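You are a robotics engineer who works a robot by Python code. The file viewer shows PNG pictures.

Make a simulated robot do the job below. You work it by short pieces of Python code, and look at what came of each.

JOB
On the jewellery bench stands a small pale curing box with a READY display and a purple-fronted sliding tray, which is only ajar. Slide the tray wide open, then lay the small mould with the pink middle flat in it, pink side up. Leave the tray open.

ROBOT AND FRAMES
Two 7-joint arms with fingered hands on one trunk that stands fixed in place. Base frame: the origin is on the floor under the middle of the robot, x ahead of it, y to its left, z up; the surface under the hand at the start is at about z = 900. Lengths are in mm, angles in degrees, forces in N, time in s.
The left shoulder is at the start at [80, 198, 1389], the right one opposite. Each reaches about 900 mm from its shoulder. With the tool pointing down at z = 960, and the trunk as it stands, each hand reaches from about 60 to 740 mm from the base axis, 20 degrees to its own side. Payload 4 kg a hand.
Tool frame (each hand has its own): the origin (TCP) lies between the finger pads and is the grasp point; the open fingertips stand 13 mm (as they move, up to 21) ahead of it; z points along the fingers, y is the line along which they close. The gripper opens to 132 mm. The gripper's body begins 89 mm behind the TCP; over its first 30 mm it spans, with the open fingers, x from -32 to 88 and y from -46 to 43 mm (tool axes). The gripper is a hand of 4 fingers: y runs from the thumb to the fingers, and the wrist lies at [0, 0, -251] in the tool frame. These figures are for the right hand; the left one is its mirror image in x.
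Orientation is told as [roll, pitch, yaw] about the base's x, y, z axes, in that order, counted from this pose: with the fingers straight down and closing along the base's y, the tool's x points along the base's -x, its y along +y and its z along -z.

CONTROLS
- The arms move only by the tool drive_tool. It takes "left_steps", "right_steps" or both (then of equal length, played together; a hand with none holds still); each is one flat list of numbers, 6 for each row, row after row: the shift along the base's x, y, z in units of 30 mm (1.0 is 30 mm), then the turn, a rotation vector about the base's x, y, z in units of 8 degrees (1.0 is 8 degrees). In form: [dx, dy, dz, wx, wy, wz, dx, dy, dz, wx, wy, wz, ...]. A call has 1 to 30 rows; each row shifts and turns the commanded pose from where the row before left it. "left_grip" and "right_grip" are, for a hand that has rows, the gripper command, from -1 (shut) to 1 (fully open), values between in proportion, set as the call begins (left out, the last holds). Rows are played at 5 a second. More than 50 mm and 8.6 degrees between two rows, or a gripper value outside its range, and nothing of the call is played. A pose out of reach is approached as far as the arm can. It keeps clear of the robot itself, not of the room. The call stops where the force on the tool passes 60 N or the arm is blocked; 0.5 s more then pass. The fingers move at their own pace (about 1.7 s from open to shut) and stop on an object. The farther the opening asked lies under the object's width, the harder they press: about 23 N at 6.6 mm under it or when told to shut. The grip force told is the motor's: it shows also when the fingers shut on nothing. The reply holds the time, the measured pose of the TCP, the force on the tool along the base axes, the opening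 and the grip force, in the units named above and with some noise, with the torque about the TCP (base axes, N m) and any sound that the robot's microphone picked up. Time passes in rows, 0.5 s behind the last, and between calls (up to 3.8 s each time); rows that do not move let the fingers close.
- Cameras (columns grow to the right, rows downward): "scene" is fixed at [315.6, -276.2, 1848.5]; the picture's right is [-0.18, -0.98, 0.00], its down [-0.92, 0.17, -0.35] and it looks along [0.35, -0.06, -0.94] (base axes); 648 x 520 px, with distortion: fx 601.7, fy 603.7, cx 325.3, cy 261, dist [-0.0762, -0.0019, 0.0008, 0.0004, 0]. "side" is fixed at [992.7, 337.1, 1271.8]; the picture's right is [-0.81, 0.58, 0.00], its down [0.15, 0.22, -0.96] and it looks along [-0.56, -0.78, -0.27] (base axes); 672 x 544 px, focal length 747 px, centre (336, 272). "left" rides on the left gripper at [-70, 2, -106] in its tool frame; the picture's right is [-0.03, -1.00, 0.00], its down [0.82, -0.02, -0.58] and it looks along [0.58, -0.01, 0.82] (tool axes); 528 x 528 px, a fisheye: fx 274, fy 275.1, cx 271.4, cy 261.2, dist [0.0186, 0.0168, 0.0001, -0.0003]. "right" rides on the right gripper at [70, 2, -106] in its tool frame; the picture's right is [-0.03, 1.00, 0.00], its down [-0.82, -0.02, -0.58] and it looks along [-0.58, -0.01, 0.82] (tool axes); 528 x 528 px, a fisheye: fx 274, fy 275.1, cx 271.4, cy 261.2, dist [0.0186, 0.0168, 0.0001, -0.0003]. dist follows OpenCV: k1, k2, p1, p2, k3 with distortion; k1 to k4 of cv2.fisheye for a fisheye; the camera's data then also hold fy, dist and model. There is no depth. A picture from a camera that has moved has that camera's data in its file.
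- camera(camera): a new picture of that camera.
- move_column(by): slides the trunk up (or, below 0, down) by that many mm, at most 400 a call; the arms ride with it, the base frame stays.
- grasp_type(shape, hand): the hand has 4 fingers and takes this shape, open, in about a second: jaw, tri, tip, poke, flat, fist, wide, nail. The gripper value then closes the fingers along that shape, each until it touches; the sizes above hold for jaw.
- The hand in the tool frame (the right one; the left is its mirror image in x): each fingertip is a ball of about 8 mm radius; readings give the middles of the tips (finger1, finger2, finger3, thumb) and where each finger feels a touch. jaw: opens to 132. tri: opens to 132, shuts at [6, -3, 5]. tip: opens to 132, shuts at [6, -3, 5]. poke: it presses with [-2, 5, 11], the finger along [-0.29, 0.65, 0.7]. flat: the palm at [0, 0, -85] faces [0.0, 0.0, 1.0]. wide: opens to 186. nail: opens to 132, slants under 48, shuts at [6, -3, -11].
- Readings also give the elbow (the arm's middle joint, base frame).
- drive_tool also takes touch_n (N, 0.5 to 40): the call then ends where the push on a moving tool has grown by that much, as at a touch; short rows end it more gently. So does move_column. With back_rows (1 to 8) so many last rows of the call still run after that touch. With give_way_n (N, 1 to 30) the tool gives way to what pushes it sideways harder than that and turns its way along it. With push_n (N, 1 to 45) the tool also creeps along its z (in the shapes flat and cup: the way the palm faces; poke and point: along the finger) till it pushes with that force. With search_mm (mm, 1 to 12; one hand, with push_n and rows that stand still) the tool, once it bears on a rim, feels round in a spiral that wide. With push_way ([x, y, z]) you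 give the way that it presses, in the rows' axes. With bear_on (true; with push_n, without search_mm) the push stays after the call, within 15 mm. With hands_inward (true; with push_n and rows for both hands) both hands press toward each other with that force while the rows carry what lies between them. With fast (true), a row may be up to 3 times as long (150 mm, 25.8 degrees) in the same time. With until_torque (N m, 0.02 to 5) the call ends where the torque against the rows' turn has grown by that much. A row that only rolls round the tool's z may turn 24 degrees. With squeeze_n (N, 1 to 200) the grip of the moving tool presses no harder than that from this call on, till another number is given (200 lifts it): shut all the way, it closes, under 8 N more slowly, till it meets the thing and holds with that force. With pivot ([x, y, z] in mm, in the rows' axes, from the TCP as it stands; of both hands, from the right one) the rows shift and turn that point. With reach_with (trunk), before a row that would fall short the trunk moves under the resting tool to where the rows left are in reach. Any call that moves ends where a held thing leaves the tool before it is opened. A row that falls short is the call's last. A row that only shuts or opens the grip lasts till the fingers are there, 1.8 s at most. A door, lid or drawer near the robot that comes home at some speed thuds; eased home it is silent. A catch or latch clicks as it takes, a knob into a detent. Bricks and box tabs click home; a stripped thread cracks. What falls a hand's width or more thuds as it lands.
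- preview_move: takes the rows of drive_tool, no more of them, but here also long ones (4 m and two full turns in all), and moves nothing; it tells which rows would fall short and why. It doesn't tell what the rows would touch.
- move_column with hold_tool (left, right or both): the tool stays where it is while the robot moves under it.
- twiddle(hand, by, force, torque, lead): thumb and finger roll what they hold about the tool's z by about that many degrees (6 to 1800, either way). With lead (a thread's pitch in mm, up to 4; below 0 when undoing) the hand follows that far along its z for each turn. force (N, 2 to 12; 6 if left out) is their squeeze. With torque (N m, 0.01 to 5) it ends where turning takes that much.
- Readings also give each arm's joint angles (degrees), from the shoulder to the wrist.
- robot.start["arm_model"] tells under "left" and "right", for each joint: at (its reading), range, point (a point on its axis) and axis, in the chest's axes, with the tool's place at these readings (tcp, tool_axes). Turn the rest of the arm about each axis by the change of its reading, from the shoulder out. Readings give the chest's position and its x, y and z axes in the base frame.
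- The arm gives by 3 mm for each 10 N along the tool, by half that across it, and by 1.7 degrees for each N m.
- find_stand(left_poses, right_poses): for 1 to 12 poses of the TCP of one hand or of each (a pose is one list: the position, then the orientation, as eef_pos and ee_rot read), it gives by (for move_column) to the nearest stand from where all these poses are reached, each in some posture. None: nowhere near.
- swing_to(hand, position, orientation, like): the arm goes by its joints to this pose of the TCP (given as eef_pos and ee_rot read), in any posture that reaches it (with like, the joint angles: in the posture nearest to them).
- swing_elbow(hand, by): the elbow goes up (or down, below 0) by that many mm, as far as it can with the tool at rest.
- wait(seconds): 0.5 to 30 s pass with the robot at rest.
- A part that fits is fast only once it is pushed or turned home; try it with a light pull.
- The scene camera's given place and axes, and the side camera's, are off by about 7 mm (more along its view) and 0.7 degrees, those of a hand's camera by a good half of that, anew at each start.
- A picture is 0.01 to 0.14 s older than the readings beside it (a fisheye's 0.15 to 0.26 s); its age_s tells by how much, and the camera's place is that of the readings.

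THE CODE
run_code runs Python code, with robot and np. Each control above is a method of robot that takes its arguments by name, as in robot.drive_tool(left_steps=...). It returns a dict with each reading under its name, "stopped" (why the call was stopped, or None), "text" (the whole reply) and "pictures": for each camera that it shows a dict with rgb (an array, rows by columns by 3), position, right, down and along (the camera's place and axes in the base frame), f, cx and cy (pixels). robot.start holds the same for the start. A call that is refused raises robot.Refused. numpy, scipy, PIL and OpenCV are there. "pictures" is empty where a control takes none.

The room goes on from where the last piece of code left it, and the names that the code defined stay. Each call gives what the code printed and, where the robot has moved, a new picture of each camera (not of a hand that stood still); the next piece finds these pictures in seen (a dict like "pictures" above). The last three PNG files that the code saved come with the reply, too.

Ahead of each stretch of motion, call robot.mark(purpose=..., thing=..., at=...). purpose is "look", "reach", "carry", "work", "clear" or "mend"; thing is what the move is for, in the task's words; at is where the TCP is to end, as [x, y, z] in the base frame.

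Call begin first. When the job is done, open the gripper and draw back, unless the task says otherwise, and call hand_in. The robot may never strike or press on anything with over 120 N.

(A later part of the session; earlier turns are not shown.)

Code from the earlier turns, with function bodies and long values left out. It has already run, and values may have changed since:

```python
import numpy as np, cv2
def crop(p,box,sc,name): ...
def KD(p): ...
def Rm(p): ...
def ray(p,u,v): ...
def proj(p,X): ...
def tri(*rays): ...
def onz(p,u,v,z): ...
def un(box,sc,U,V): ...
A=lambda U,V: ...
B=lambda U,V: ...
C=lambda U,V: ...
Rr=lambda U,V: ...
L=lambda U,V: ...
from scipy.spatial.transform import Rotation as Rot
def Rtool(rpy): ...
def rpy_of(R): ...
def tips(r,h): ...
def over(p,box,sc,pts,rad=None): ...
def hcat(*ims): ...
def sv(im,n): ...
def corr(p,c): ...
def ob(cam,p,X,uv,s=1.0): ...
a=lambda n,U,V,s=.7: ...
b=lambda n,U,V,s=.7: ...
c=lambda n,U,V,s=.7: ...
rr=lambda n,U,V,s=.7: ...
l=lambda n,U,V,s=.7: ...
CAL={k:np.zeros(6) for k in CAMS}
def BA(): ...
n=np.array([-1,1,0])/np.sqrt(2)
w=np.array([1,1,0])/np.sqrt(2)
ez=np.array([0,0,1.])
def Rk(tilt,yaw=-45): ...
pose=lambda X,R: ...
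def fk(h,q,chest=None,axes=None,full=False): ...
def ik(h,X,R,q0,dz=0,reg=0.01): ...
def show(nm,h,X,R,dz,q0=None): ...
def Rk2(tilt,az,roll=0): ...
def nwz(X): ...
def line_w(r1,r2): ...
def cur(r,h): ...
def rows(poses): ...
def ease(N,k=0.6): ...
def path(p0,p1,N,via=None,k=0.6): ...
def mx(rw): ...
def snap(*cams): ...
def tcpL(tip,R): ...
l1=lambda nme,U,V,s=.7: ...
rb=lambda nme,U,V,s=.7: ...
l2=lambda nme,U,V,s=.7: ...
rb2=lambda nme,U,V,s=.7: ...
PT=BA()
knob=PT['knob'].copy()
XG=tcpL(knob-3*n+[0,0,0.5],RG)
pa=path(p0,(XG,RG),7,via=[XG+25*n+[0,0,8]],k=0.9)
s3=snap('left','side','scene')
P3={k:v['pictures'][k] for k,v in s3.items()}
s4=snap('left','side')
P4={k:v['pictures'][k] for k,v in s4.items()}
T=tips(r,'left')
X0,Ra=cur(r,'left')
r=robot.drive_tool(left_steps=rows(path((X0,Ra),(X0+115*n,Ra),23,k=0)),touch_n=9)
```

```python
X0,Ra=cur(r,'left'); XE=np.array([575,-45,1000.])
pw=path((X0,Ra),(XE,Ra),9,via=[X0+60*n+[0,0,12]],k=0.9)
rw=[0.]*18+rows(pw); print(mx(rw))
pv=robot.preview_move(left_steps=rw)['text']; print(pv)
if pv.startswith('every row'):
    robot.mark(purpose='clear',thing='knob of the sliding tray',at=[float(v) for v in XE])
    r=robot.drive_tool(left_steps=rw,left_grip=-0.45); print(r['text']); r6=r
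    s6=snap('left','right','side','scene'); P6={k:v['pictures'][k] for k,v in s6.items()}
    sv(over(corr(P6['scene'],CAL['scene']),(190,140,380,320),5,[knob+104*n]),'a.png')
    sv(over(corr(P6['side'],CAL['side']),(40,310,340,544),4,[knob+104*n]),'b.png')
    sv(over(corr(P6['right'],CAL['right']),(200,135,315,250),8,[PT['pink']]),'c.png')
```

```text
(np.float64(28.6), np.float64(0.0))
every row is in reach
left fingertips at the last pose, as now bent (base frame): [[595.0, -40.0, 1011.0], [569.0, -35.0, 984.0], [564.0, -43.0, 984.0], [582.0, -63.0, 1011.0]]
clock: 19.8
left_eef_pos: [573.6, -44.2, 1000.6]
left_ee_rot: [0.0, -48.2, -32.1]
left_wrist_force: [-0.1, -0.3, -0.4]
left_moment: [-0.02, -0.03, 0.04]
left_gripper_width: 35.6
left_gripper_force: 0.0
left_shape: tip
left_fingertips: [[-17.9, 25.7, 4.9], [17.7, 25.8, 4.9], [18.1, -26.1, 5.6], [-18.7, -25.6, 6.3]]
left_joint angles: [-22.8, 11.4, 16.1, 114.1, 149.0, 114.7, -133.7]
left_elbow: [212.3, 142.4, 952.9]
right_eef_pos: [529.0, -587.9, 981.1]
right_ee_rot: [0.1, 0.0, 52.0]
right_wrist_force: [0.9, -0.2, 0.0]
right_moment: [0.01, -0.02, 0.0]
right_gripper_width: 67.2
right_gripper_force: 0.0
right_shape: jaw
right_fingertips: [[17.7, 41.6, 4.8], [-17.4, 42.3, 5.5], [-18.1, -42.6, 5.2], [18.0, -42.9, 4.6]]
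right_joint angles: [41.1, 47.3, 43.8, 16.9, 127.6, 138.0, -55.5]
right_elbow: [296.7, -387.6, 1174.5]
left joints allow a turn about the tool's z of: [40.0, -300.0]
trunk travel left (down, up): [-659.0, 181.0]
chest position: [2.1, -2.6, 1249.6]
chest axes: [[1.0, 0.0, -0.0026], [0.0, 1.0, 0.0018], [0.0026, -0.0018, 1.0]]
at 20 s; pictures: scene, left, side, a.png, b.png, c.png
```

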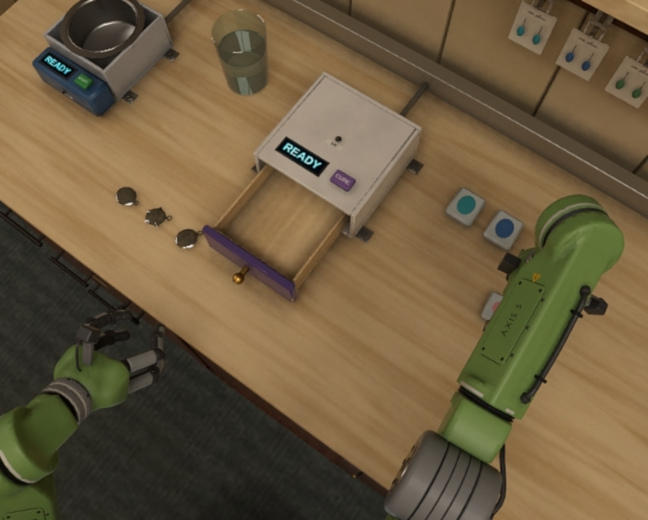

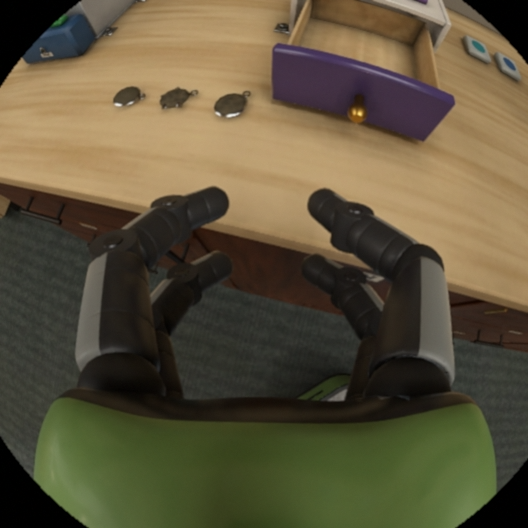

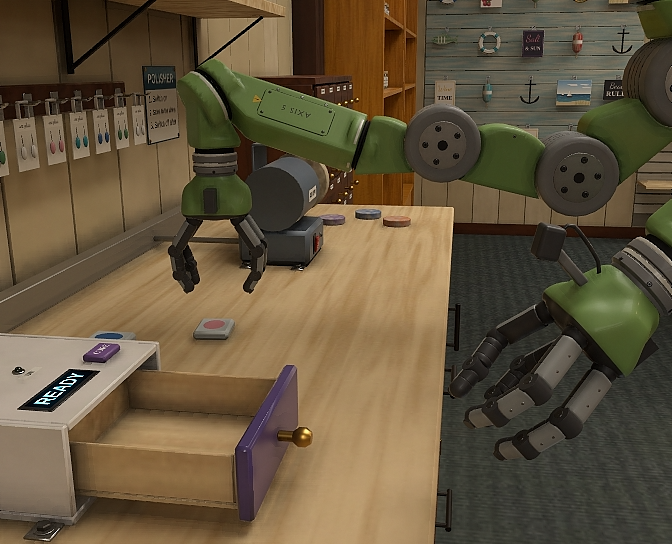

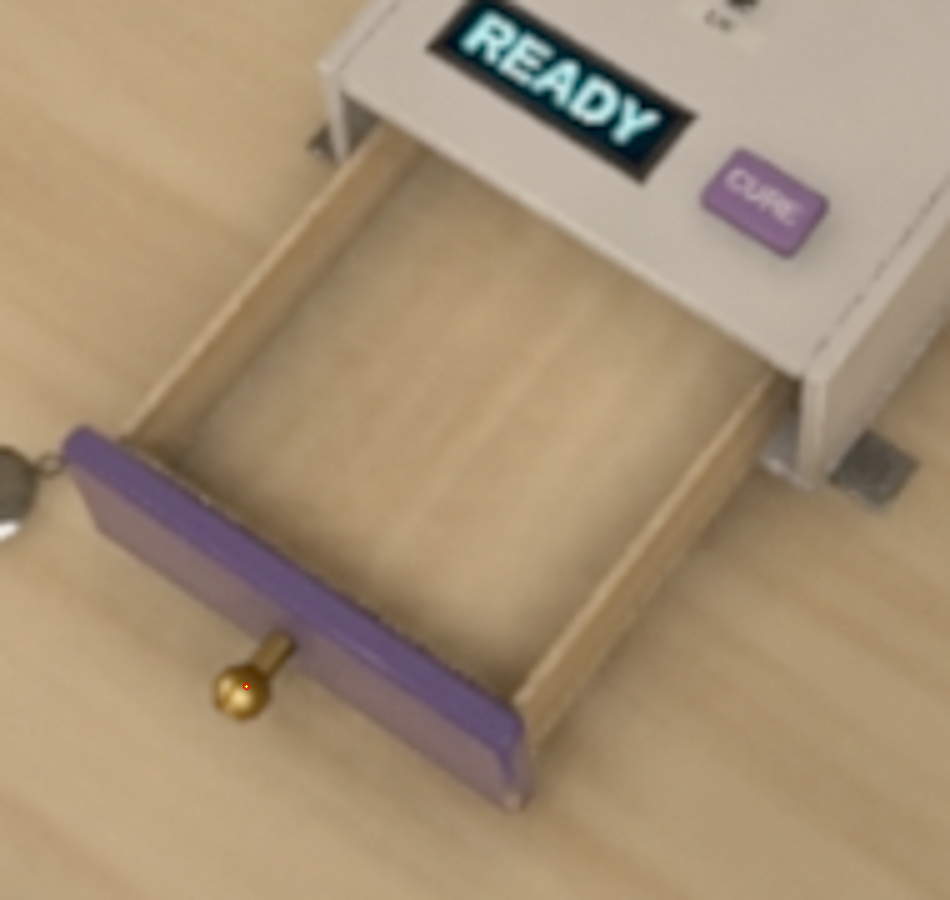

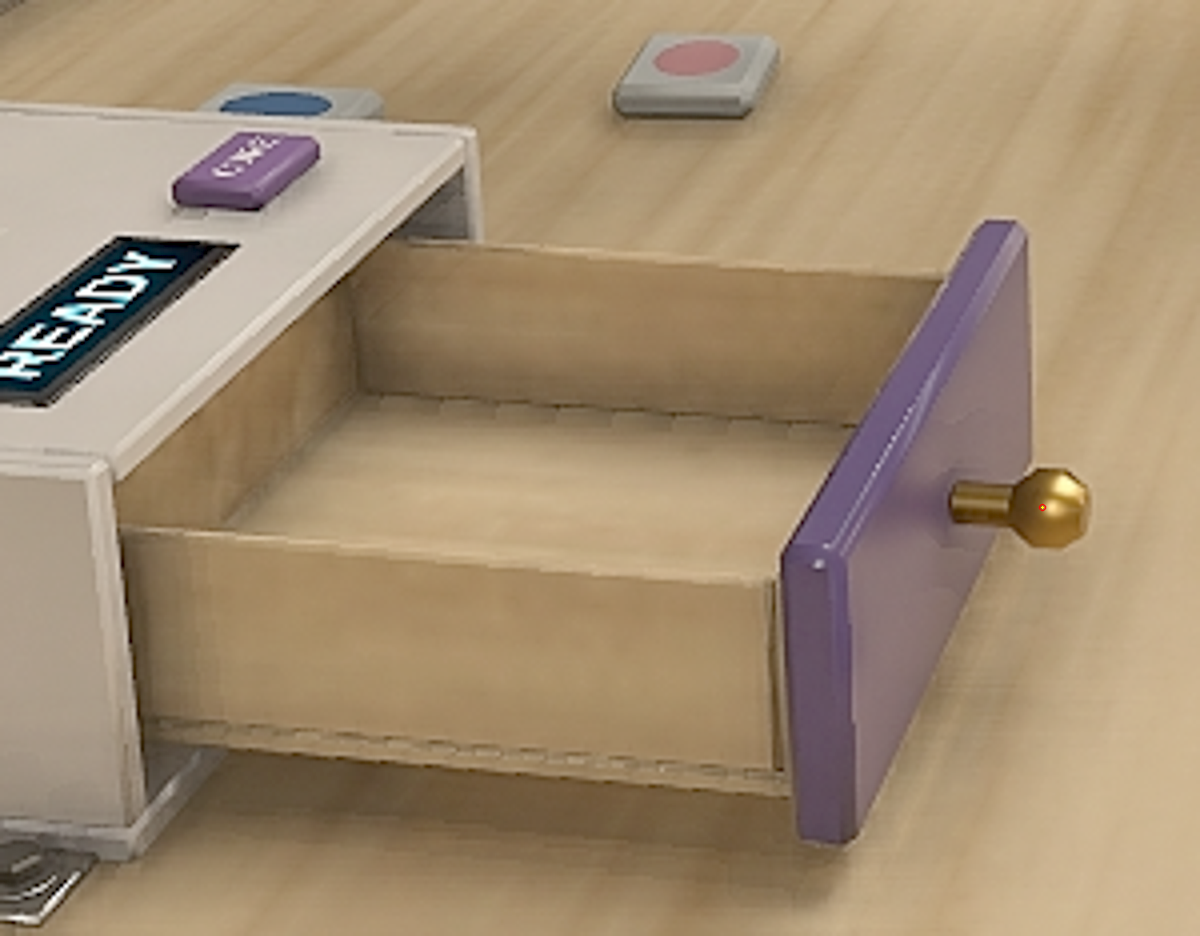

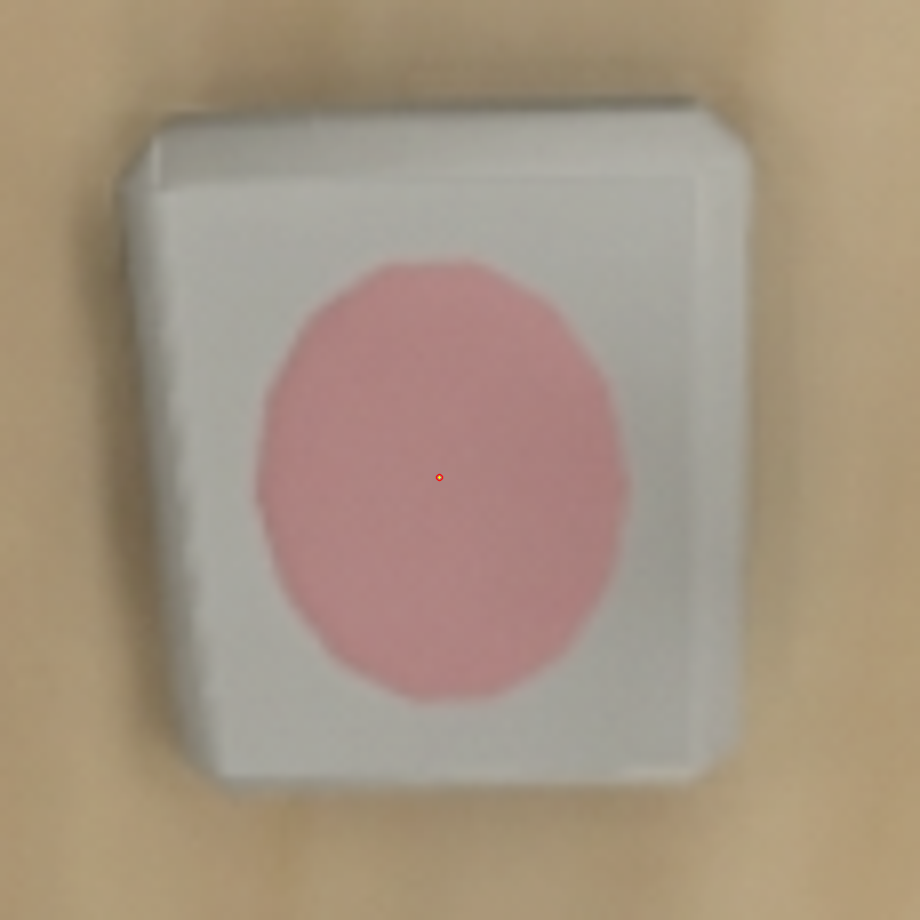

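```python
cs,cd,cr,cl=[corr(P6[k],CAL[k]) for k in ('scene','side','right','left')]
zt=PT['pink'][2]
M=[onz(cr,*un((200,135),8,*uv),zt) for uv in [(160,190),(697,174),(692,772),(222,772)]]
for i in range(4): d=M[(i+1)%4]-M[i]; print(M[i],round(np.linalg.norm(d),1),round(np.degrees(np.arctan2(d[1],d[0])),1))
print('centre',np.mean(M,0),PT['pink'])
print('outer width',np.linalg.norm(onz(cr,*un((200,135),8,145,450),zt-4)-onz(cr,*un((200,135),8,745,450),zt-4)))
def onplane(p,uv,nv,dv):
    o,d=ray(p,*uv); return o+d*(dv-o@nv)/(d@nv)
sd=lambda U,V:un((40,310),4,U,V); sc_=lambda U,V:un((190,140),5,U,V)
e=np.array([np.cos(np.radians(52)),np.sin(np.radians(52)),0])
print('mould side face z',[onplane(cd,sd(680,V),e,PT['pink']@e+28)[2] for V in (85,96,118)])
kn=tri(ray(cs,*sc_(241,692)),ray(cd,*sd(1050,507)),ray(cl,356.5,114))[0]; print('knob',nwz(kn),'was',nwz(knob))
print('box mouth',nwz(PT['fl']),nwz(PT['fr']))
wl=nwz(tri(ray(cs,*sc_(128,435)),ray(cd,*sd(775,582)))[0]); print('near wall top front',wl)
print('near wall',[nwz(onplane(cd,sd(*uv),w,wl[1])) for uv in [(450,553),(450,745),(450,768)]])
wr=2*(knob@w)-wl[1]+3
print('far wall',[nwz(onplane(cd,sd(*uv),w,wr)) for uv in [(650,256),(650,412),(358,392)]])
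print('walls from above',[nwz(onz(cs,*sc_(*uv),wl[2])) for uv in [(250,290),(650,540),(520,700)]], 'plate inner',nwz(onz(cs,*sc_(300,565),976)))
```

```text
[ 539.8 -628.7  914.2] 41.6 141.6
[ 507.2 -602.8  914.2] 52.8 51.8
[ 539.9 -561.4  914.2] 41.3 -39.7
[ 571.7 -587.7  914.2] 51.9 -127.9
centre [ 539.6 -595.2  914.2] [ 539.  -596.2  914.2]
outer width 50.0963379841453
mould side face z [np.float64(913.0227436216951), np.float64(908.9542438188785), np.float64(900.7920797927022)]
knob [-595.   330.4  943. ] was [-701.5  329.9  943.7]
box mouth [-769.5  425.7  988.6] [-770.5  231.9  988. ]
near wall top front [-637.1  406.2  963.5]
near wall [array([-705.4,  406.2,  964.1]), array([-708.7,  406.2,  919.2]), array([-709.1,  406.2,  913.7])]
far wall [array([-714.2,  256.6,  966.8]), array([-716.6,  256.6,  923.4]), array([-796.4,  256.6,  923.2])]
walls from above [array([-700.8,  406.5,  963.5]), array([-704.9,  250.1,  963.5]), array([-639. ,  252. ,  963.5])] plate inner [-631.9  330.2  976. ]
at 20 s; pictures: none, as the robot has not moved
```

```python
def xyz(a,b,z): return a*n+b*w+z*ez
XM=np.array([539.3,-595.7,914.]); RM=Rk(0,51.9)
p0=cur(r,'right')
def leanR(yaw,deg): return Rot.from_euler('y',-deg,degrees=True).as_matrix()@Rk(0,yaw)
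for lean in (0,2):
    XT=xyz(-683,326,934); RT=leanR(-45,lean)
    pp=[p0,(XM,RM),(XM+[0,0,60],RM),(np.array([620,-430,1010.]),Rk(0,3)),(XT+[0,0,70],RT),(XT,RT)]
    print(lean,XT,robot.preview_move(right_steps=rows(pp))['text'])
    q=np.array(r['right_joint angles'])
    for X,R in pp[1:]: q=show('','right',X,R,-138,q)
```

```text
0 [ 713.5 -252.4  934. ] every row is in reach
right fingertips at the last pose, as now bent (base frame): [[731.0, -210.0, 929.0], [757.0, -236.0, 929.0], [697.0, -295.0, 929.0], [672.0, -270.0, 929.0]]
 -138 q [ 41.  50.  30.  21. 136. 125. -47.] err 0.0 0.0 elbow [ 308. -395. 1147.] d 613
 -138 q [ 41.  53.  36.  15. 131. 132. -51.] err 0.0 0.0 elbow [ 309. -396. 1183.] d 608
 -138 q [ 23.  48.  39.  27. 116. 153.  -0.] err 0.0 0.0 elbow [ 351. -314. 1167.] d 587
 -138 q [  5.  73.   5.  28. 129. 135.  79.] err 0.0 0.0 elbow [ 412. -226. 1203.] d 635
 -138 q [  5.  71.  -1.  30. 137. 124.  87.] err 0.0 0.0 elbow [ 408. -226. 1170.] d 639
2 [ 713.5 -252.4  934. ] every row is in reach
right fingertips at the last pose, as now bent (base frame): [[731.0, -210.0, 929.0], [757.0, -236.0, 930.0], [697.0, -295.0, 928.0], [672.0, -270.0, 927.0]]
 -138 q [ 41.  50.  30.  21. 136. 125. -47.] err 0.0 0.0 elbow [ 308. -395. 1147.] d 613
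 -138 q [ 41.  53.  36.  15. 131. 132. -51.] err 0.0 0.0 elbow [ 309. -396. 1183.] d 608
 -138 q [ 23.  48.  39.  27. 116. 153.  -0.] err 0.0 0.0 elbow [ 351. -314. 1167.] d 587
 -138 q [  5.  68.  10.  32. 128. 138.  78.] err 0.0 0.0 elbow [ 407. -226. 1186.] d 627
 -138 q [  5.  65.   4.  34. 135. 126.  85.] err 0.0 0.0 elbow [ 401. -226. 1151.] d 630
at 20 s; pictures: scene, side
```

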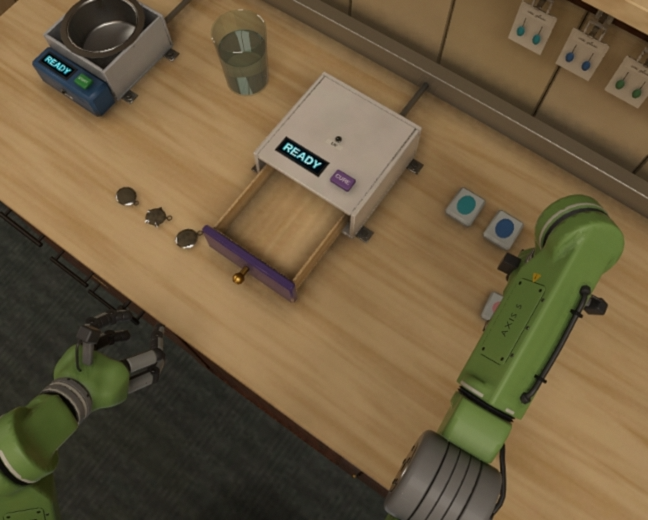

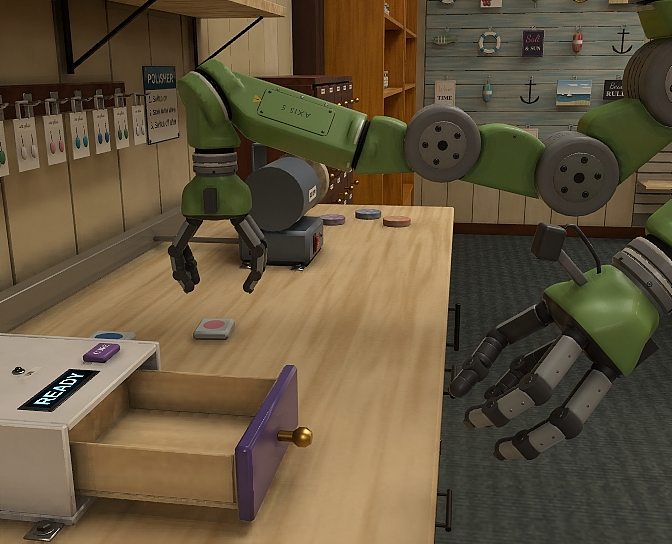

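```python
robot.mark(purpose='reach',thing='small mould with the pink middle',at=[float(v) for v in XM])
X1=np.array([XM[0],XM[1],922.])
r=robot.drive_tool(right_steps=rows(path(cur(r,'right'),(X1,RM),6,via=[X1+[0,0,28]],k=0.9))); print(r['text']); r7=r
s7=snap('right','side'); P7={k:v['pictures'][k] for k,v in s7.items()}
T=tips(r,'right')
sv(hcat(over(corr(P7['right'],CAL['right']),(150,150,410,330),3,[PT['pink']]+list(T)),over(corr(P7['side'],CAL['side']),(160,260,270,350),6,list(T))),'a.png')
```

```text
clock: 21.3
left_eef_pos: [573.6, -44.3, 1000.5]
left_ee_rot: [0.0, -48.1, -32.0]
left_wrist_force: [-0.6, 0.7, -0.5]
left_moment: [0.0, 0.01, 0.01]
left_gripper_width: 35.6
left_gripper_force: 0.0
left_shape: tip
left_fingertips: [[-17.9, 25.7, 4.9], [17.7, 25.8, 4.9], [18.1, -26.1, 5.6], [-18.7, -25.6, 6.3]]
left_joint angles: [-22.9, 11.4, 16.1, 114.1, 148.9, 114.8, -133.7]
left_elbow: [212.3, 142.4, 952.9]
right_eef_pos: [539.0, -595.0, 922.1]
right_ee_rot: [0.1, 0.0, 52.0]
right_wrist_force: [0.3, -0.4, 0.1]
right_moment: [-0.03, 0.0, 0.0]
right_gripper_width: 67.2
right_gripper_force: 0.1
right_shape: jaw
right_fingertips: [[17.7, 41.6, 4.8], [-17.4, 42.3, 5.5], [-18.1, -42.6, 5.2], [18.0, -42.9, 4.6]]
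right_joint angles: [40.9, 49.5, 30.6, 21.9, 134.6, 127.5, -48.3]
right_elbow: [304.5, -393.8, 1147.1]
right joints allow a turn about the tool's z of: [230.0, -130.0]
trunk travel left (down, up): [-659.0, 181.0]
chest position: [2.2, -2.7, 1249.6]
chest axes: [[1.0, 0.0, -0.0027], [0.0, 1.0, 0.0018], [0.0027, -0.0018, 1.0]]
at 21 s; pictures: scene, right, side, a.png
```

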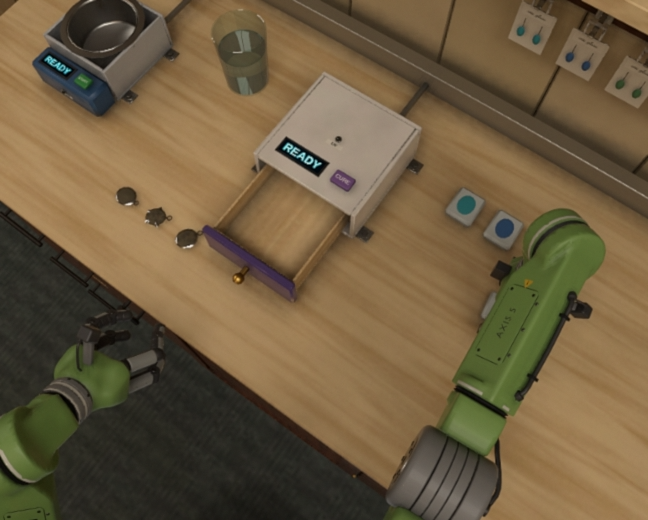

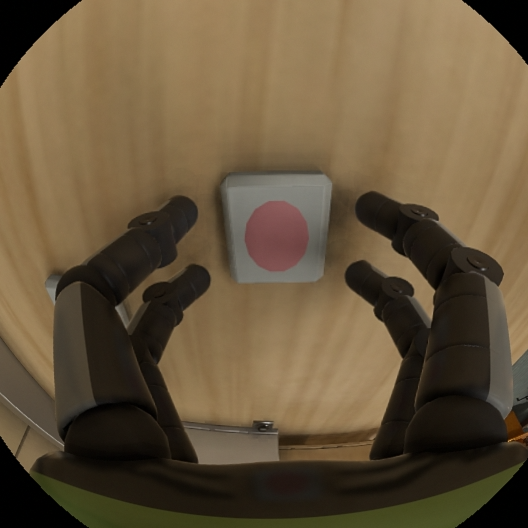

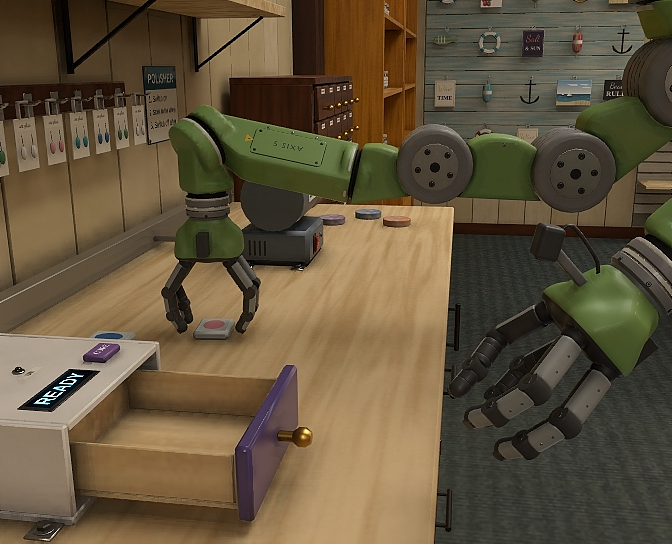

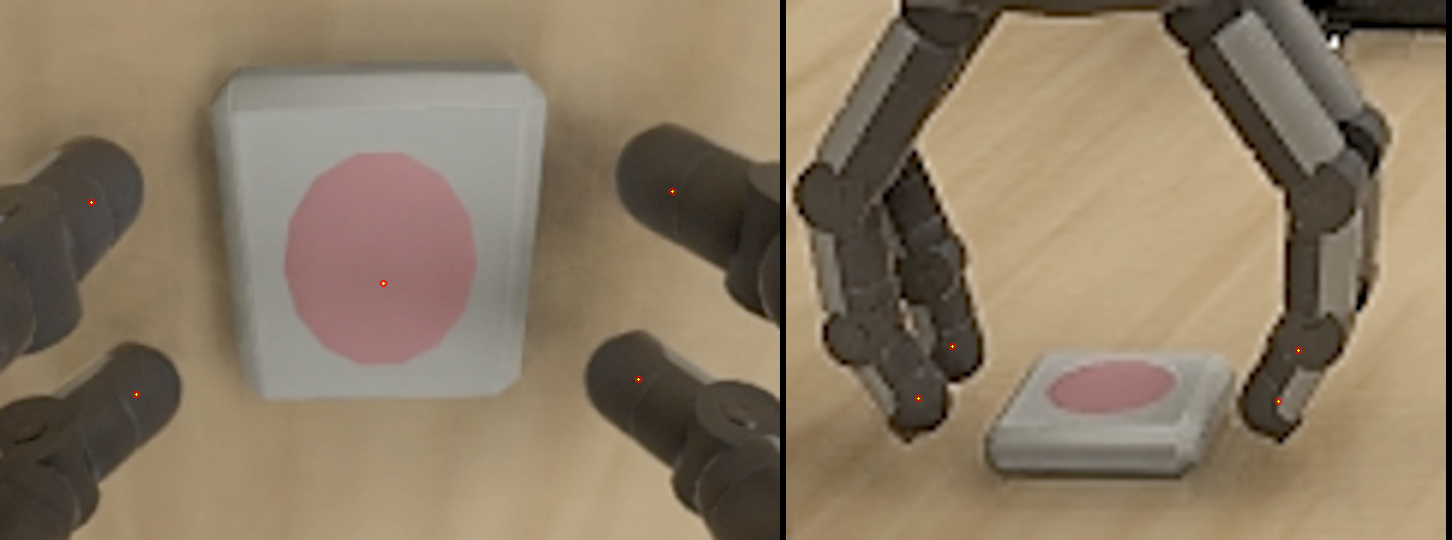

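```python
ob('right',P7['right'],'pink',un((150,150),3,381,264),.5)
PT=BA(); print(PT['pink'])
cr=corr(P7['right'],CAL['right']); mc=onz(cr,*un((150,150),3,381,264),914.2)
X0,Ra=cur(r,'right'); d=Ra.T@(mc-X0); print('mould in tool',d)
X1=X0+Ra@np.array([np.clip(d[0],-2.5,2.5),np.clip(d[1],-1,1),0]); X1[2]=911.5
rw=rows(path((X0,Ra),(X1,Ra),6,via=[np.array([X1[0],X1[1],918.])],k=0))
r=robot.drive_tool(right_steps=rw,touch_n=2.5); print('\n'.join(t for t in r['text'].split('\n') if not t.startswith('left'))); r8=r
```

```text
scene [-4.96, -5.28, 14.64, -0.03, 0.3, 0.52]
side [0.56, 3.83, 10.94, -0.17, -0.04, -0.21]
left [0.44, 3.25, -2.35, 0.4, -0.44, 0.26]
right [-2.09, 1.68, 6.18, -0.51, -0.4, -0.01]
rms 0.8589082865702312 worst [('right', 'pink', array([-0.4, -6.4])), ('left', array([ 676.8, -267.8, 1126.5]), array([4.6, 0.9])), ('left', array([ 658.5, -256.7, 1096.7]), array([2.8, 0.8])), ('left', array([ 708.2, -213.6, 1126. ]), array([-2.4,  0.9]))]
[ 538.4 -597.4  911.9]
mould in tool [ 4.  -1.1  7.9]
clock: 23.1
right_eef_pos: [539.0, -597.4, 914.9]
right_ee_rot: [0.0, -0.1, 52.0]
right_wrist_force: [-0.4, -0.9, 1.4]
right_moment: [0.01, -0.01, 0.0]
right_gripper_width: 67.5
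right_gripper_force: 0.0
right_shape: jaw
right_fingertips: [[17.7, 41.6, 4.8], [-17.4, 42.3, 5.5], [-18.1, -42.6, 5.2], [18.0, -42.9, 4.6]]
right_touch: [[18.8, 43.0, 14.7], -, [-18.4, -42.3, 13.7], -]
right_joint angles: [41.2, 49.6, 29.4, 22.3, 135.4, 126.3, -47.8]
right_elbow: [308.0, -396.3, 1143.8]
right joints allow a turn about the tool's z of: [220.0, -130.0]
trunk travel left (down, up): [-659.0, 181.0]
chest position: [1.9, -2.5, 1249.6]
chest axes: [[1.0, 0.0, -0.0025], [0.0, 1.0, 0.0016], [0.0025, -0.0016, 1.0]]
stopped in row 6 (right hand): the force on the tool changed by as much as was asked; the commanded pose now lies on the row's line, as far along as the tool got
at 23 s; pictures: scene, right, side
```

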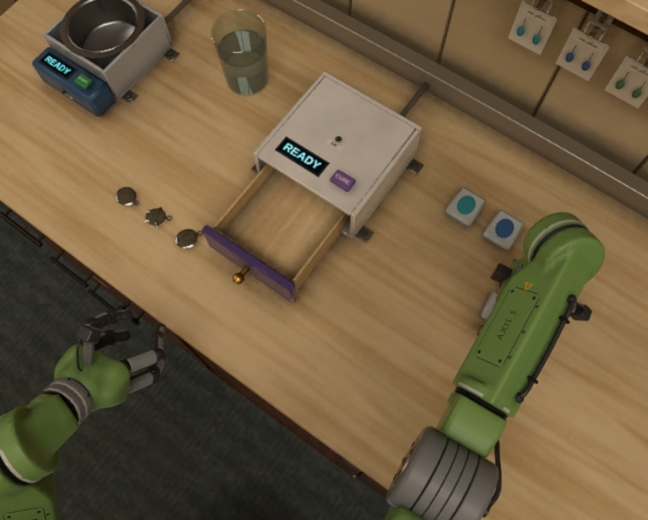

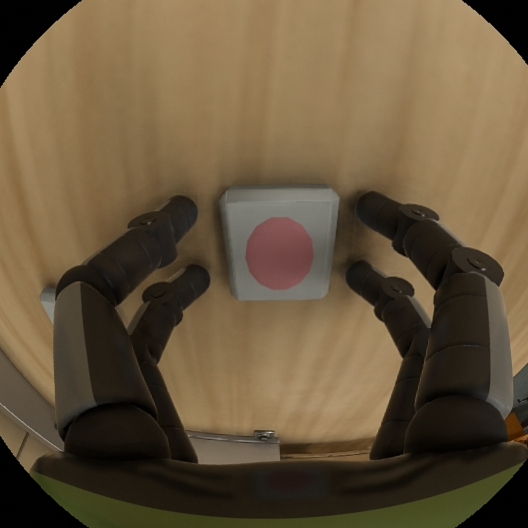

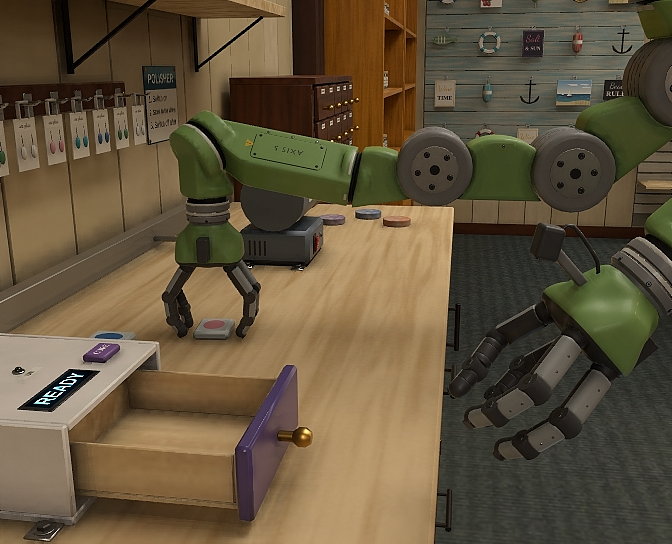

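```python
def rt(r,h='right'): print('\n'.join(t for t in r['text'].split('\n') if not t.startswith('left' if h=='right' else 'right')))
robot.mark(purpose='work',thing='grip the small mould with the pink middle',at=[539,-597,915.6])
r=robot.drive_tool(right_steps=[0,0,0.7/30,0,0,0]+[0.]*24,right_grip=-1,squeeze_n=10); rt(r); r9=r
s9=snap('right','side'); P9={k:v['pictures'][k] for k,v in s9.items()}
sv(hcat(over(corr(P9['right'],CAL['right']),(150,150,410,330),3,[]),over(corr(P9['side'],CAL['side']),(160,260,270,350),6,[])),'a.png')
```

```text
clock: 25.2
right_eef_pos: [539.7, -598.1, 915.2]
right_ee_rot: [0.1, 0.0, 52.0]
right_wrist_force: [0.6, -0.3, 0.5]
right_mean force: [-0.39, -0.03, -0.32]
right_moment: [-0.02, -0.01, -0.02]
right_gripper_width: 45.6
right_gripper_force: 9.9
right_shape: jaw
right_fingertips: [[17.9, 31.1, 5.0], [-18.2, 30.3, 4.7], [-18.1, -29.7, 5.6], [18.5, -29.9, 5.0]]
right_touch: [[17.6, 25.8, 5.5], [-17.8, 25.4, 5.5], [-17.1, -25.2, 4.9], [17.5, -23.7, 5.7]]
right_joint angles: [41.2, 49.8, 29.3, 22.2, 135.4, 126.3, -47.8]
right_elbow: [307.2, -393.8, 1143.0]
right joints allow a turn about the tool's z of: [220.0, -130.0]
trunk travel left (down, up): [-659.0, 181.0]
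chest position: [2.1, -2.7, 1249.6]
chest axes: [[1.0, 0.0, -0.0027], [0.0, 1.0, 0.0018], [0.0027, -0.0018, 1.0]]
at 25 s; pictures: scene, right, side, a.png
```

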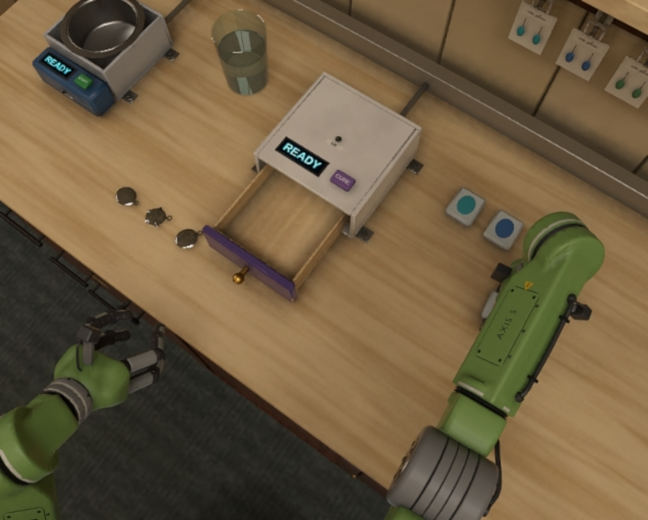

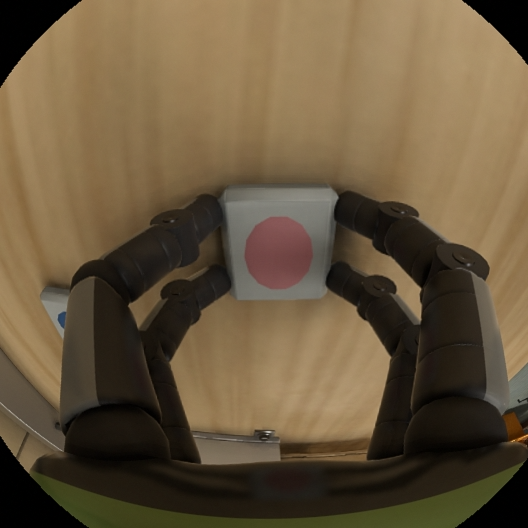

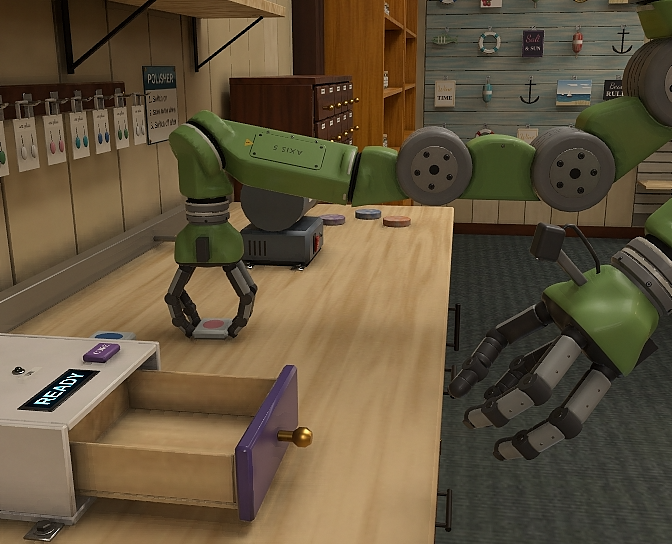

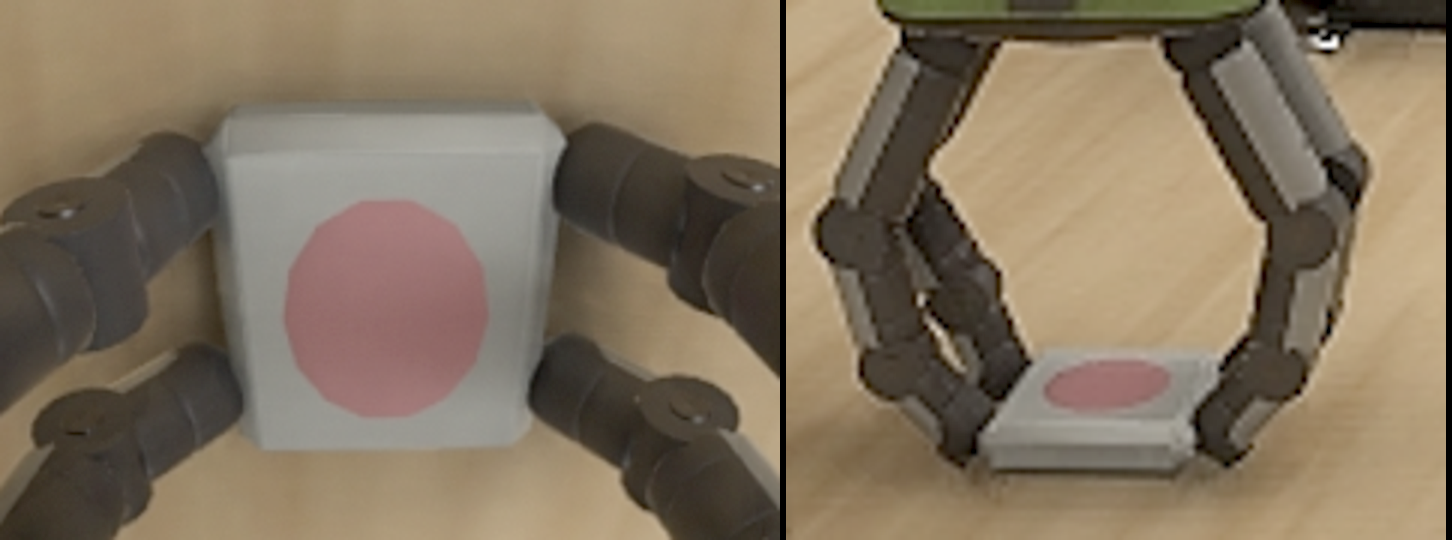

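```python
X0,Ra=cur(r,'right'); RT=Rk(0,-45); XA=xyz(-683,328,1000)
pc_=path((X0,Ra),(XA,RT),18,via=[X0+[0,0,125],XA+[-55,-110,22]],k=0.7)
rw=rows(pc_); print(mx(rw)); print(np.array([nwz(p[0]) for p in pc_]).round(0).T)
pv=robot.preview_move(right_steps=rw)['text']; print(pv)
if pv.startswith('every row'):
    robot.mark(purpose='carry',thing='small mould with the pink middle, to the open tray',at=[float(v) for v in xyz(-683,328,935)])
    r=robot.drive_tool(right_steps=rw); rt(r); r10=r
    print(nwz(cur(r,'right')[0]))
    s10=snap('right','side','left'); P10={k:v['pictures'][k] for k,v in s10.items()}
    cor=[xyz(a_,b_,963.5) for a_ in (-637,-700,-770) for b_ in (253,405)]
    sv(over(corr(P10['right'],CAL['right']),(60,60,480,420),2,cor),'a.png')
    sv(over(corr(P10['side'],CAL['side']),(40,220,340,544),3,cor+list(tips(r,'right'))),'b.png')
```

```text
(np.float64(37.9), np.float64(7.3))
[[-805. -804. -804. -802. -799. -794. -788. -779. -769. -758. -747. -735.
  -723. -713. -704. -696. -690. -686. -683.]
 [ -41.  -41.  -39.  -34.  -25.  -10.   10.   36.   66.  100.  135.  171.
   206.  238.  265.  289.  307.  320.  328.]
 [ 915.  924.  935.  949.  964.  977.  990. 1000. 1008. 1013. 1015. 1016.
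  1015. 1012. 1009. 1006. 1004. 1002. 1000.]]
every row is in reach
right fingertips at the last pose, as now bent (base frame): [[724.0, -217.0, 995.0], [749.0, -242.0, 995.0], [706.0, -285.0, 996.0], [681.0, -260.0, 996.0]]
clock: 29.8
right_eef_pos: [715.1, -251.3, 1000.3]
right_ee_rot: [-0.3, -0.1, -44.8]
right_wrist_force: [0.4, -0.7, -0.2]
right_moment: [-0.02, 0.03, -0.01]
right_gripper_width: 45.6
right_gripper_force: 10.4
right_shape: jaw
right_fingertips: [[17.9, 31.1, 5.0], [-18.2, 30.3, 4.7], [-18.1, -29.7, 5.6], [18.5, -29.9, 5.0]]
right_touch: [[17.7, 24.9, 5.3], [-17.3, 25.0, 4.4], [-18.3, -24.5, 5.6], [17.6, -25.6, 4.4]]
right_joint angles: [4.7, 73.2, 1.4, 33.2, 127.4, 137.7, 77.7]
right_elbow: [412.8, -225.5, 1197.9]
right joints allow a turn about the tool's z of: [90.0, -260.0]
trunk travel left (down, up): [-659.0, 181.0]
chest position: [5.0, -0.6, 1252.1]
chest axes: [[1.0, 0.0, -0.0033], [0.0, 1.0, 0.0006], [0.0033, -0.0006, 1.0]]
[-683.3  328.  1000.3]
at 30 s; pictures: scene, right, side, a.png, b.png
```

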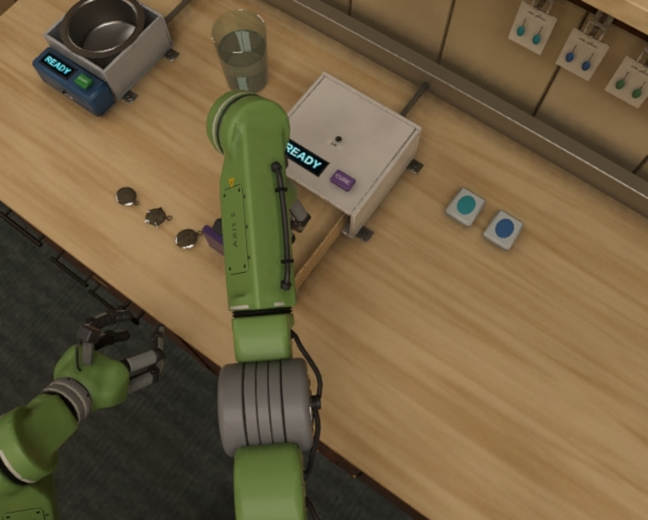

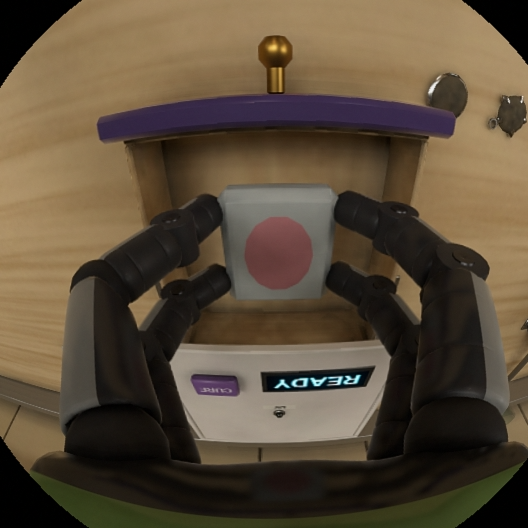

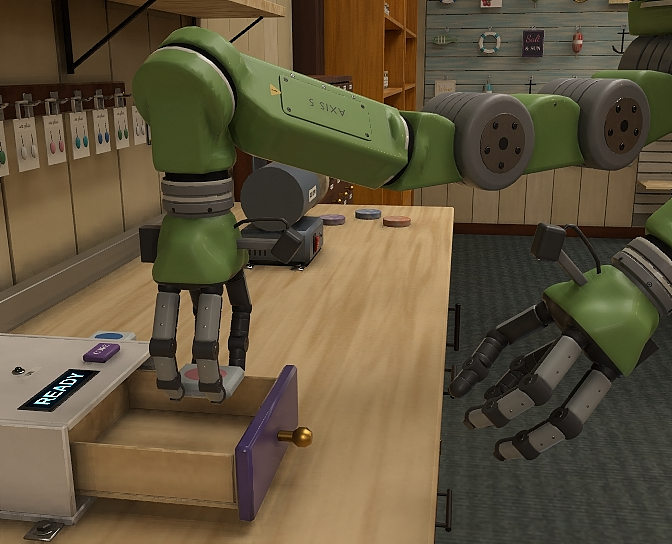

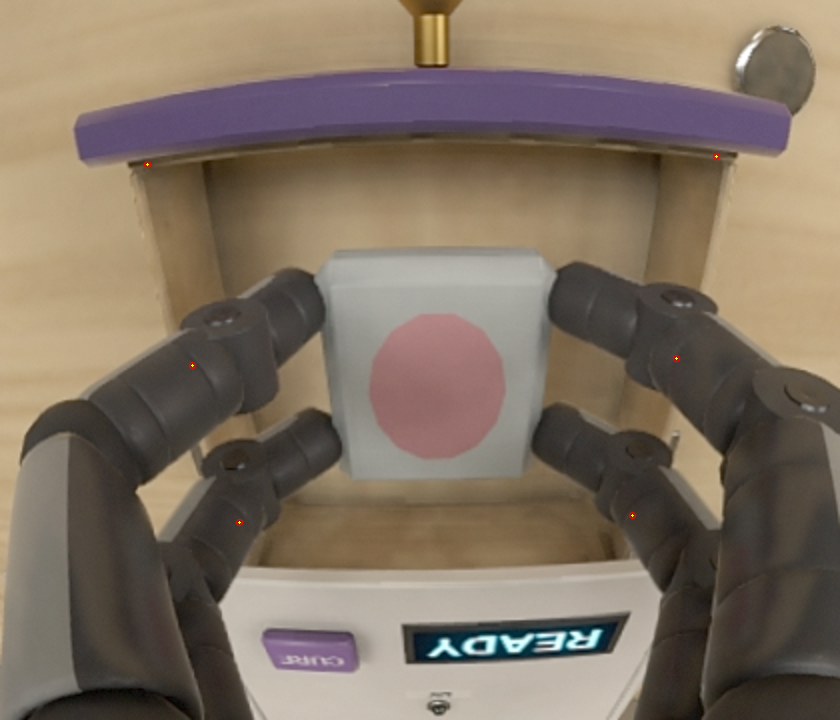

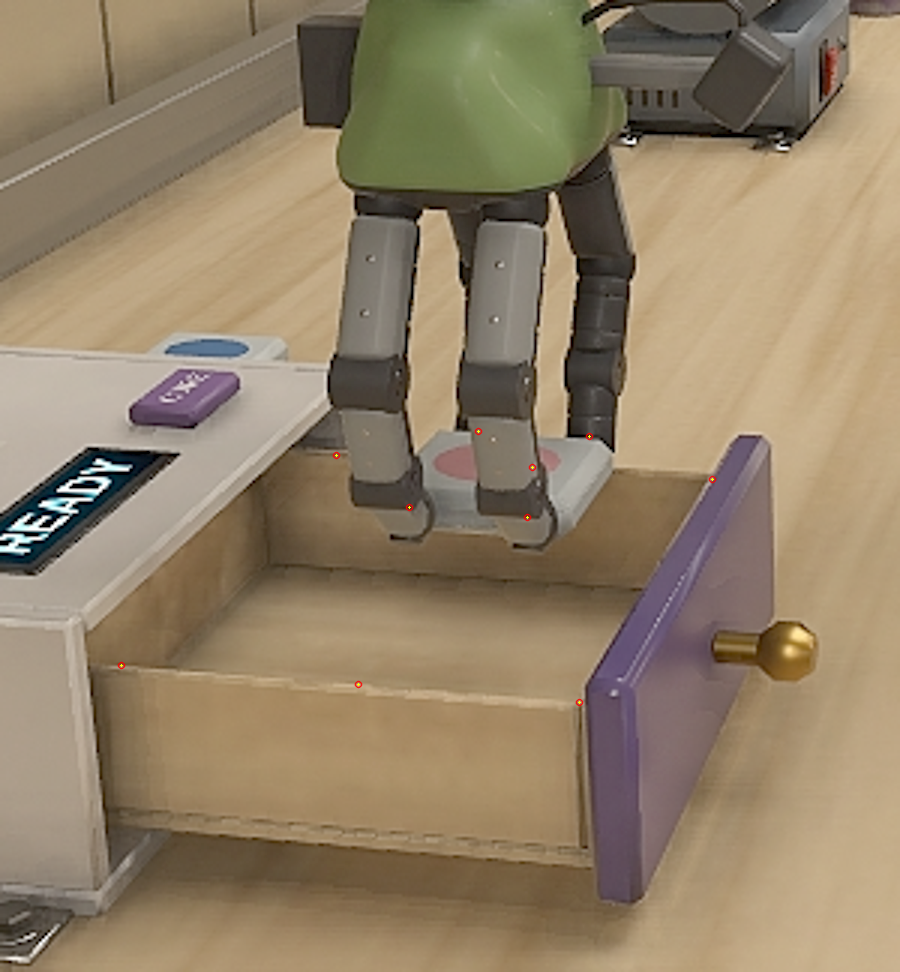

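```python
X0,Ra=cur(r,'right'); XB=xyz(-683,328,946); XC=xyz(-683,328,929)
pv=robot.preview_move(right_steps=rows(path((X0,Ra),(XC,RT),7)))['text']; print(pv)
if pv.startswith('every row'):
    robot.mark(purpose='carry',thing='lay the pink mould flat in the tray',at=[float(v) for v in xyz(-683,328,935)])
    r=robot.drive_tool(right_steps=rows(path((X0,Ra),(XB,RT),5,k=0.7)))
    X0,Ra=cur(r,'right'); print(nwz(X0),r['right_wrist_force'],r['stopped'])
    if r['stopped'] is None and np.linalg.norm(r['right_wrist_force'])<3:
        r=robot.drive_tool(right_steps=rows(path((X0,Ra),(XC,Ra),8,k=0)),touch_n=2.5)
    rt(r); r11=r; print(nwz(cur(r,'right')[0]))
```

```text
every row is in reach
right fingertips at the last pose, as now bent (base frame): [[724.0, -216.0, 924.0], [749.0, -242.0, 924.0], [706.0, -285.0, 924.0], [681.0, -259.0, 924.0]]
[-682.7  327.   946. ] [0.8, -0.1, 0.2] None
clock: 33.2
right_eef_pos: [714.7, -251.6, 935.5]
right_ee_rot: [0.2, 0.0, -45.2]
right_wrist_force: [0.1, 0.5, 0.8]
right_moment: [0.01, 0.01, 0.01]
right_gripper_width: 45.7
right_gripper_force: 10.5
right_shape: jaw
right_fingertips: [[17.9, 31.1, 5.0], [-18.2, 30.3, 4.7], [-18.1, -29.7, 5.6], [18.5, -29.9, 5.0]]
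right_touch: [[18.2, 25.2, 5.0], [-18.2, 25.0, 4.9], [-17.9, -24.6, 5.1], [17.5, -25.2, 5.2]]
right_joint angles: [4.9, 70.5, -3.7, 34.9, 135.2, 126.7, 85.6]
right_elbow: [405.1, -224.9, 1163.6]
right joints allow a turn about the tool's z of: [80.0, -260.0]
trunk travel left (down, up): [-662.0, 178.0]
chest position: [5.0, -0.8, 1252.0]
chest axes: [[1.0, 0.0, -0.0034], [0.0, 1.0, 0.0007], [0.0034, -0.0007, 1.0]]
stopped in row 7 (right hand): the force on the tool changed by as much as was asked; the commanded pose now lies on the row's line, as far along as the tool got
[-683.3  327.5  935.5]
at 33 s; pictures: scene, right, side
```

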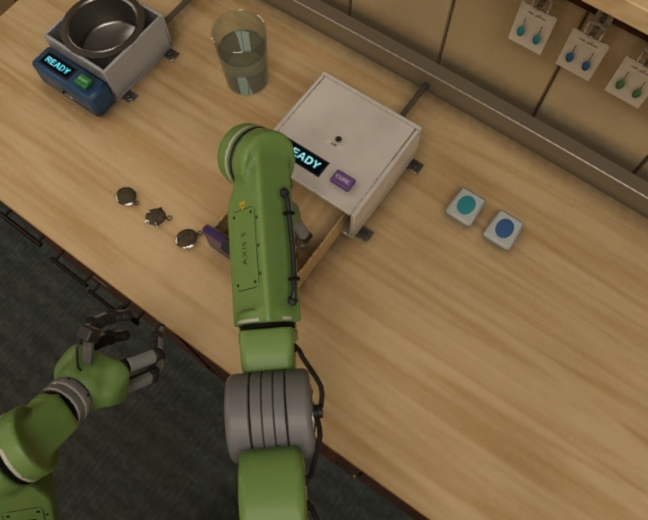

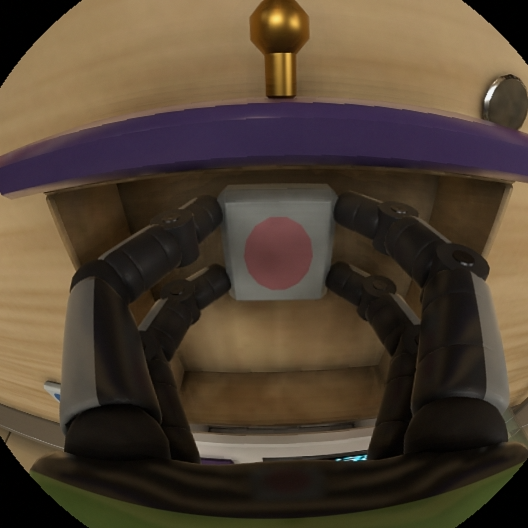

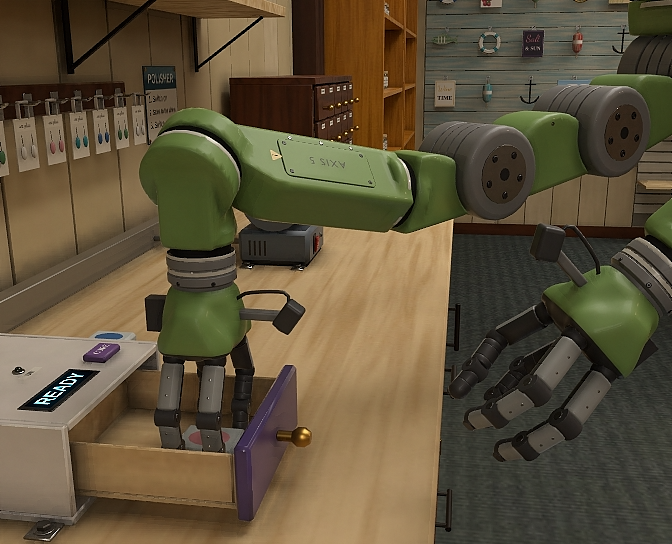

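```python
X0,Ra=cur(r,'right'); XU=X0+[0,0,62]; XE=np.array([590,-370,1022.])
up=[(X0+[0,0,z],Ra) for z in (0,5,15,30,46,62)]
aw=path((XU,Ra),(XE,Ra),8,via=[XU+[0,0,38]],k=0.4)
rw=[0.]*18+rows(up+aw[1:]); print(mx(rw)); print(np.array([nwz(p[0]) for p in aw]).round(0).T)
pv=robot.preview_move(right_steps=rw)['text']; print(pv)
if pv.startswith('every row'):
    robot.mark(purpose='clear',thing='small mould with the pink middle, lying in the tray',at=[float(v) for v in XE])
    r=robot.drive_tool(right_steps=rw,right_grip=-0.08); rt(r); r12=r
    s12=snap('right','side','left','scene'); P12={k:v['pictures'][k] for k,v in s12.items()}
    sv(over(corr(P12['scene'],CAL['scene']),(190,140,380,320),5,[kn]),'a.png')
    sv(over(corr(P12['side'],CAL['side']),(40,310,340,544),4,[kn]),'b.png')
```

```text
(np.float64(35.1), np.float64(0.0))
[[-683. -683. -683. -683. -682. -681. -681. -680. -679.]
 [ 327.  326.  320.  306.  284.  255.  221.  186.  156.]
 [ 998. 1004. 1011. 1018. 1023. 1025. 1025. 1024. 1022.]]
every row is in reach
right fingertips at the last pose, as now bent (base frame): [[599.0, -334.0, 1018.0], [625.0, -360.0, 1018.0], [581.0, -403.0, 1018.0], [556.0, -377.0, 1018.0]]
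clock: 37.7
right_eef_pos: [588.5, -368.4, 1024.3]
right_ee_rot: [0.5, -0.1, -45.3]
right_wrist_force: [-0.2, 0.1, -0.3]
right_moment: [0.01, -0.05, 0.01]
right_gripper_width: 60.4
right_gripper_force: 0.1
right_shape: jaw
right_fingertips: [[18.2, 38.0, 5.5], [-17.5, 38.0, 4.9], [-18.5, -37.8, 5.6], [17.9, -38.9, 5.1]]
right_joint angles: [18.7, 29.5, 69.2, 18.0, 112.0, 157.7, 48.3]
right_elbow: [310.8, -276.2, 1170.2]
right joints allow a turn about the tool's z of: [130.0, -230.0]
trunk travel left (down, up): [-662.0, 178.0]
chest position: [2.2, -1.2, 1255.2]
chest axes: [[1.0, 0.0001, -0.0023], [-0.0001, 1.0, 0.0014], [0.0023, -0.0014, 1.0]]
at 38 s; pictures: scene, right, side, a.png, b.png
```

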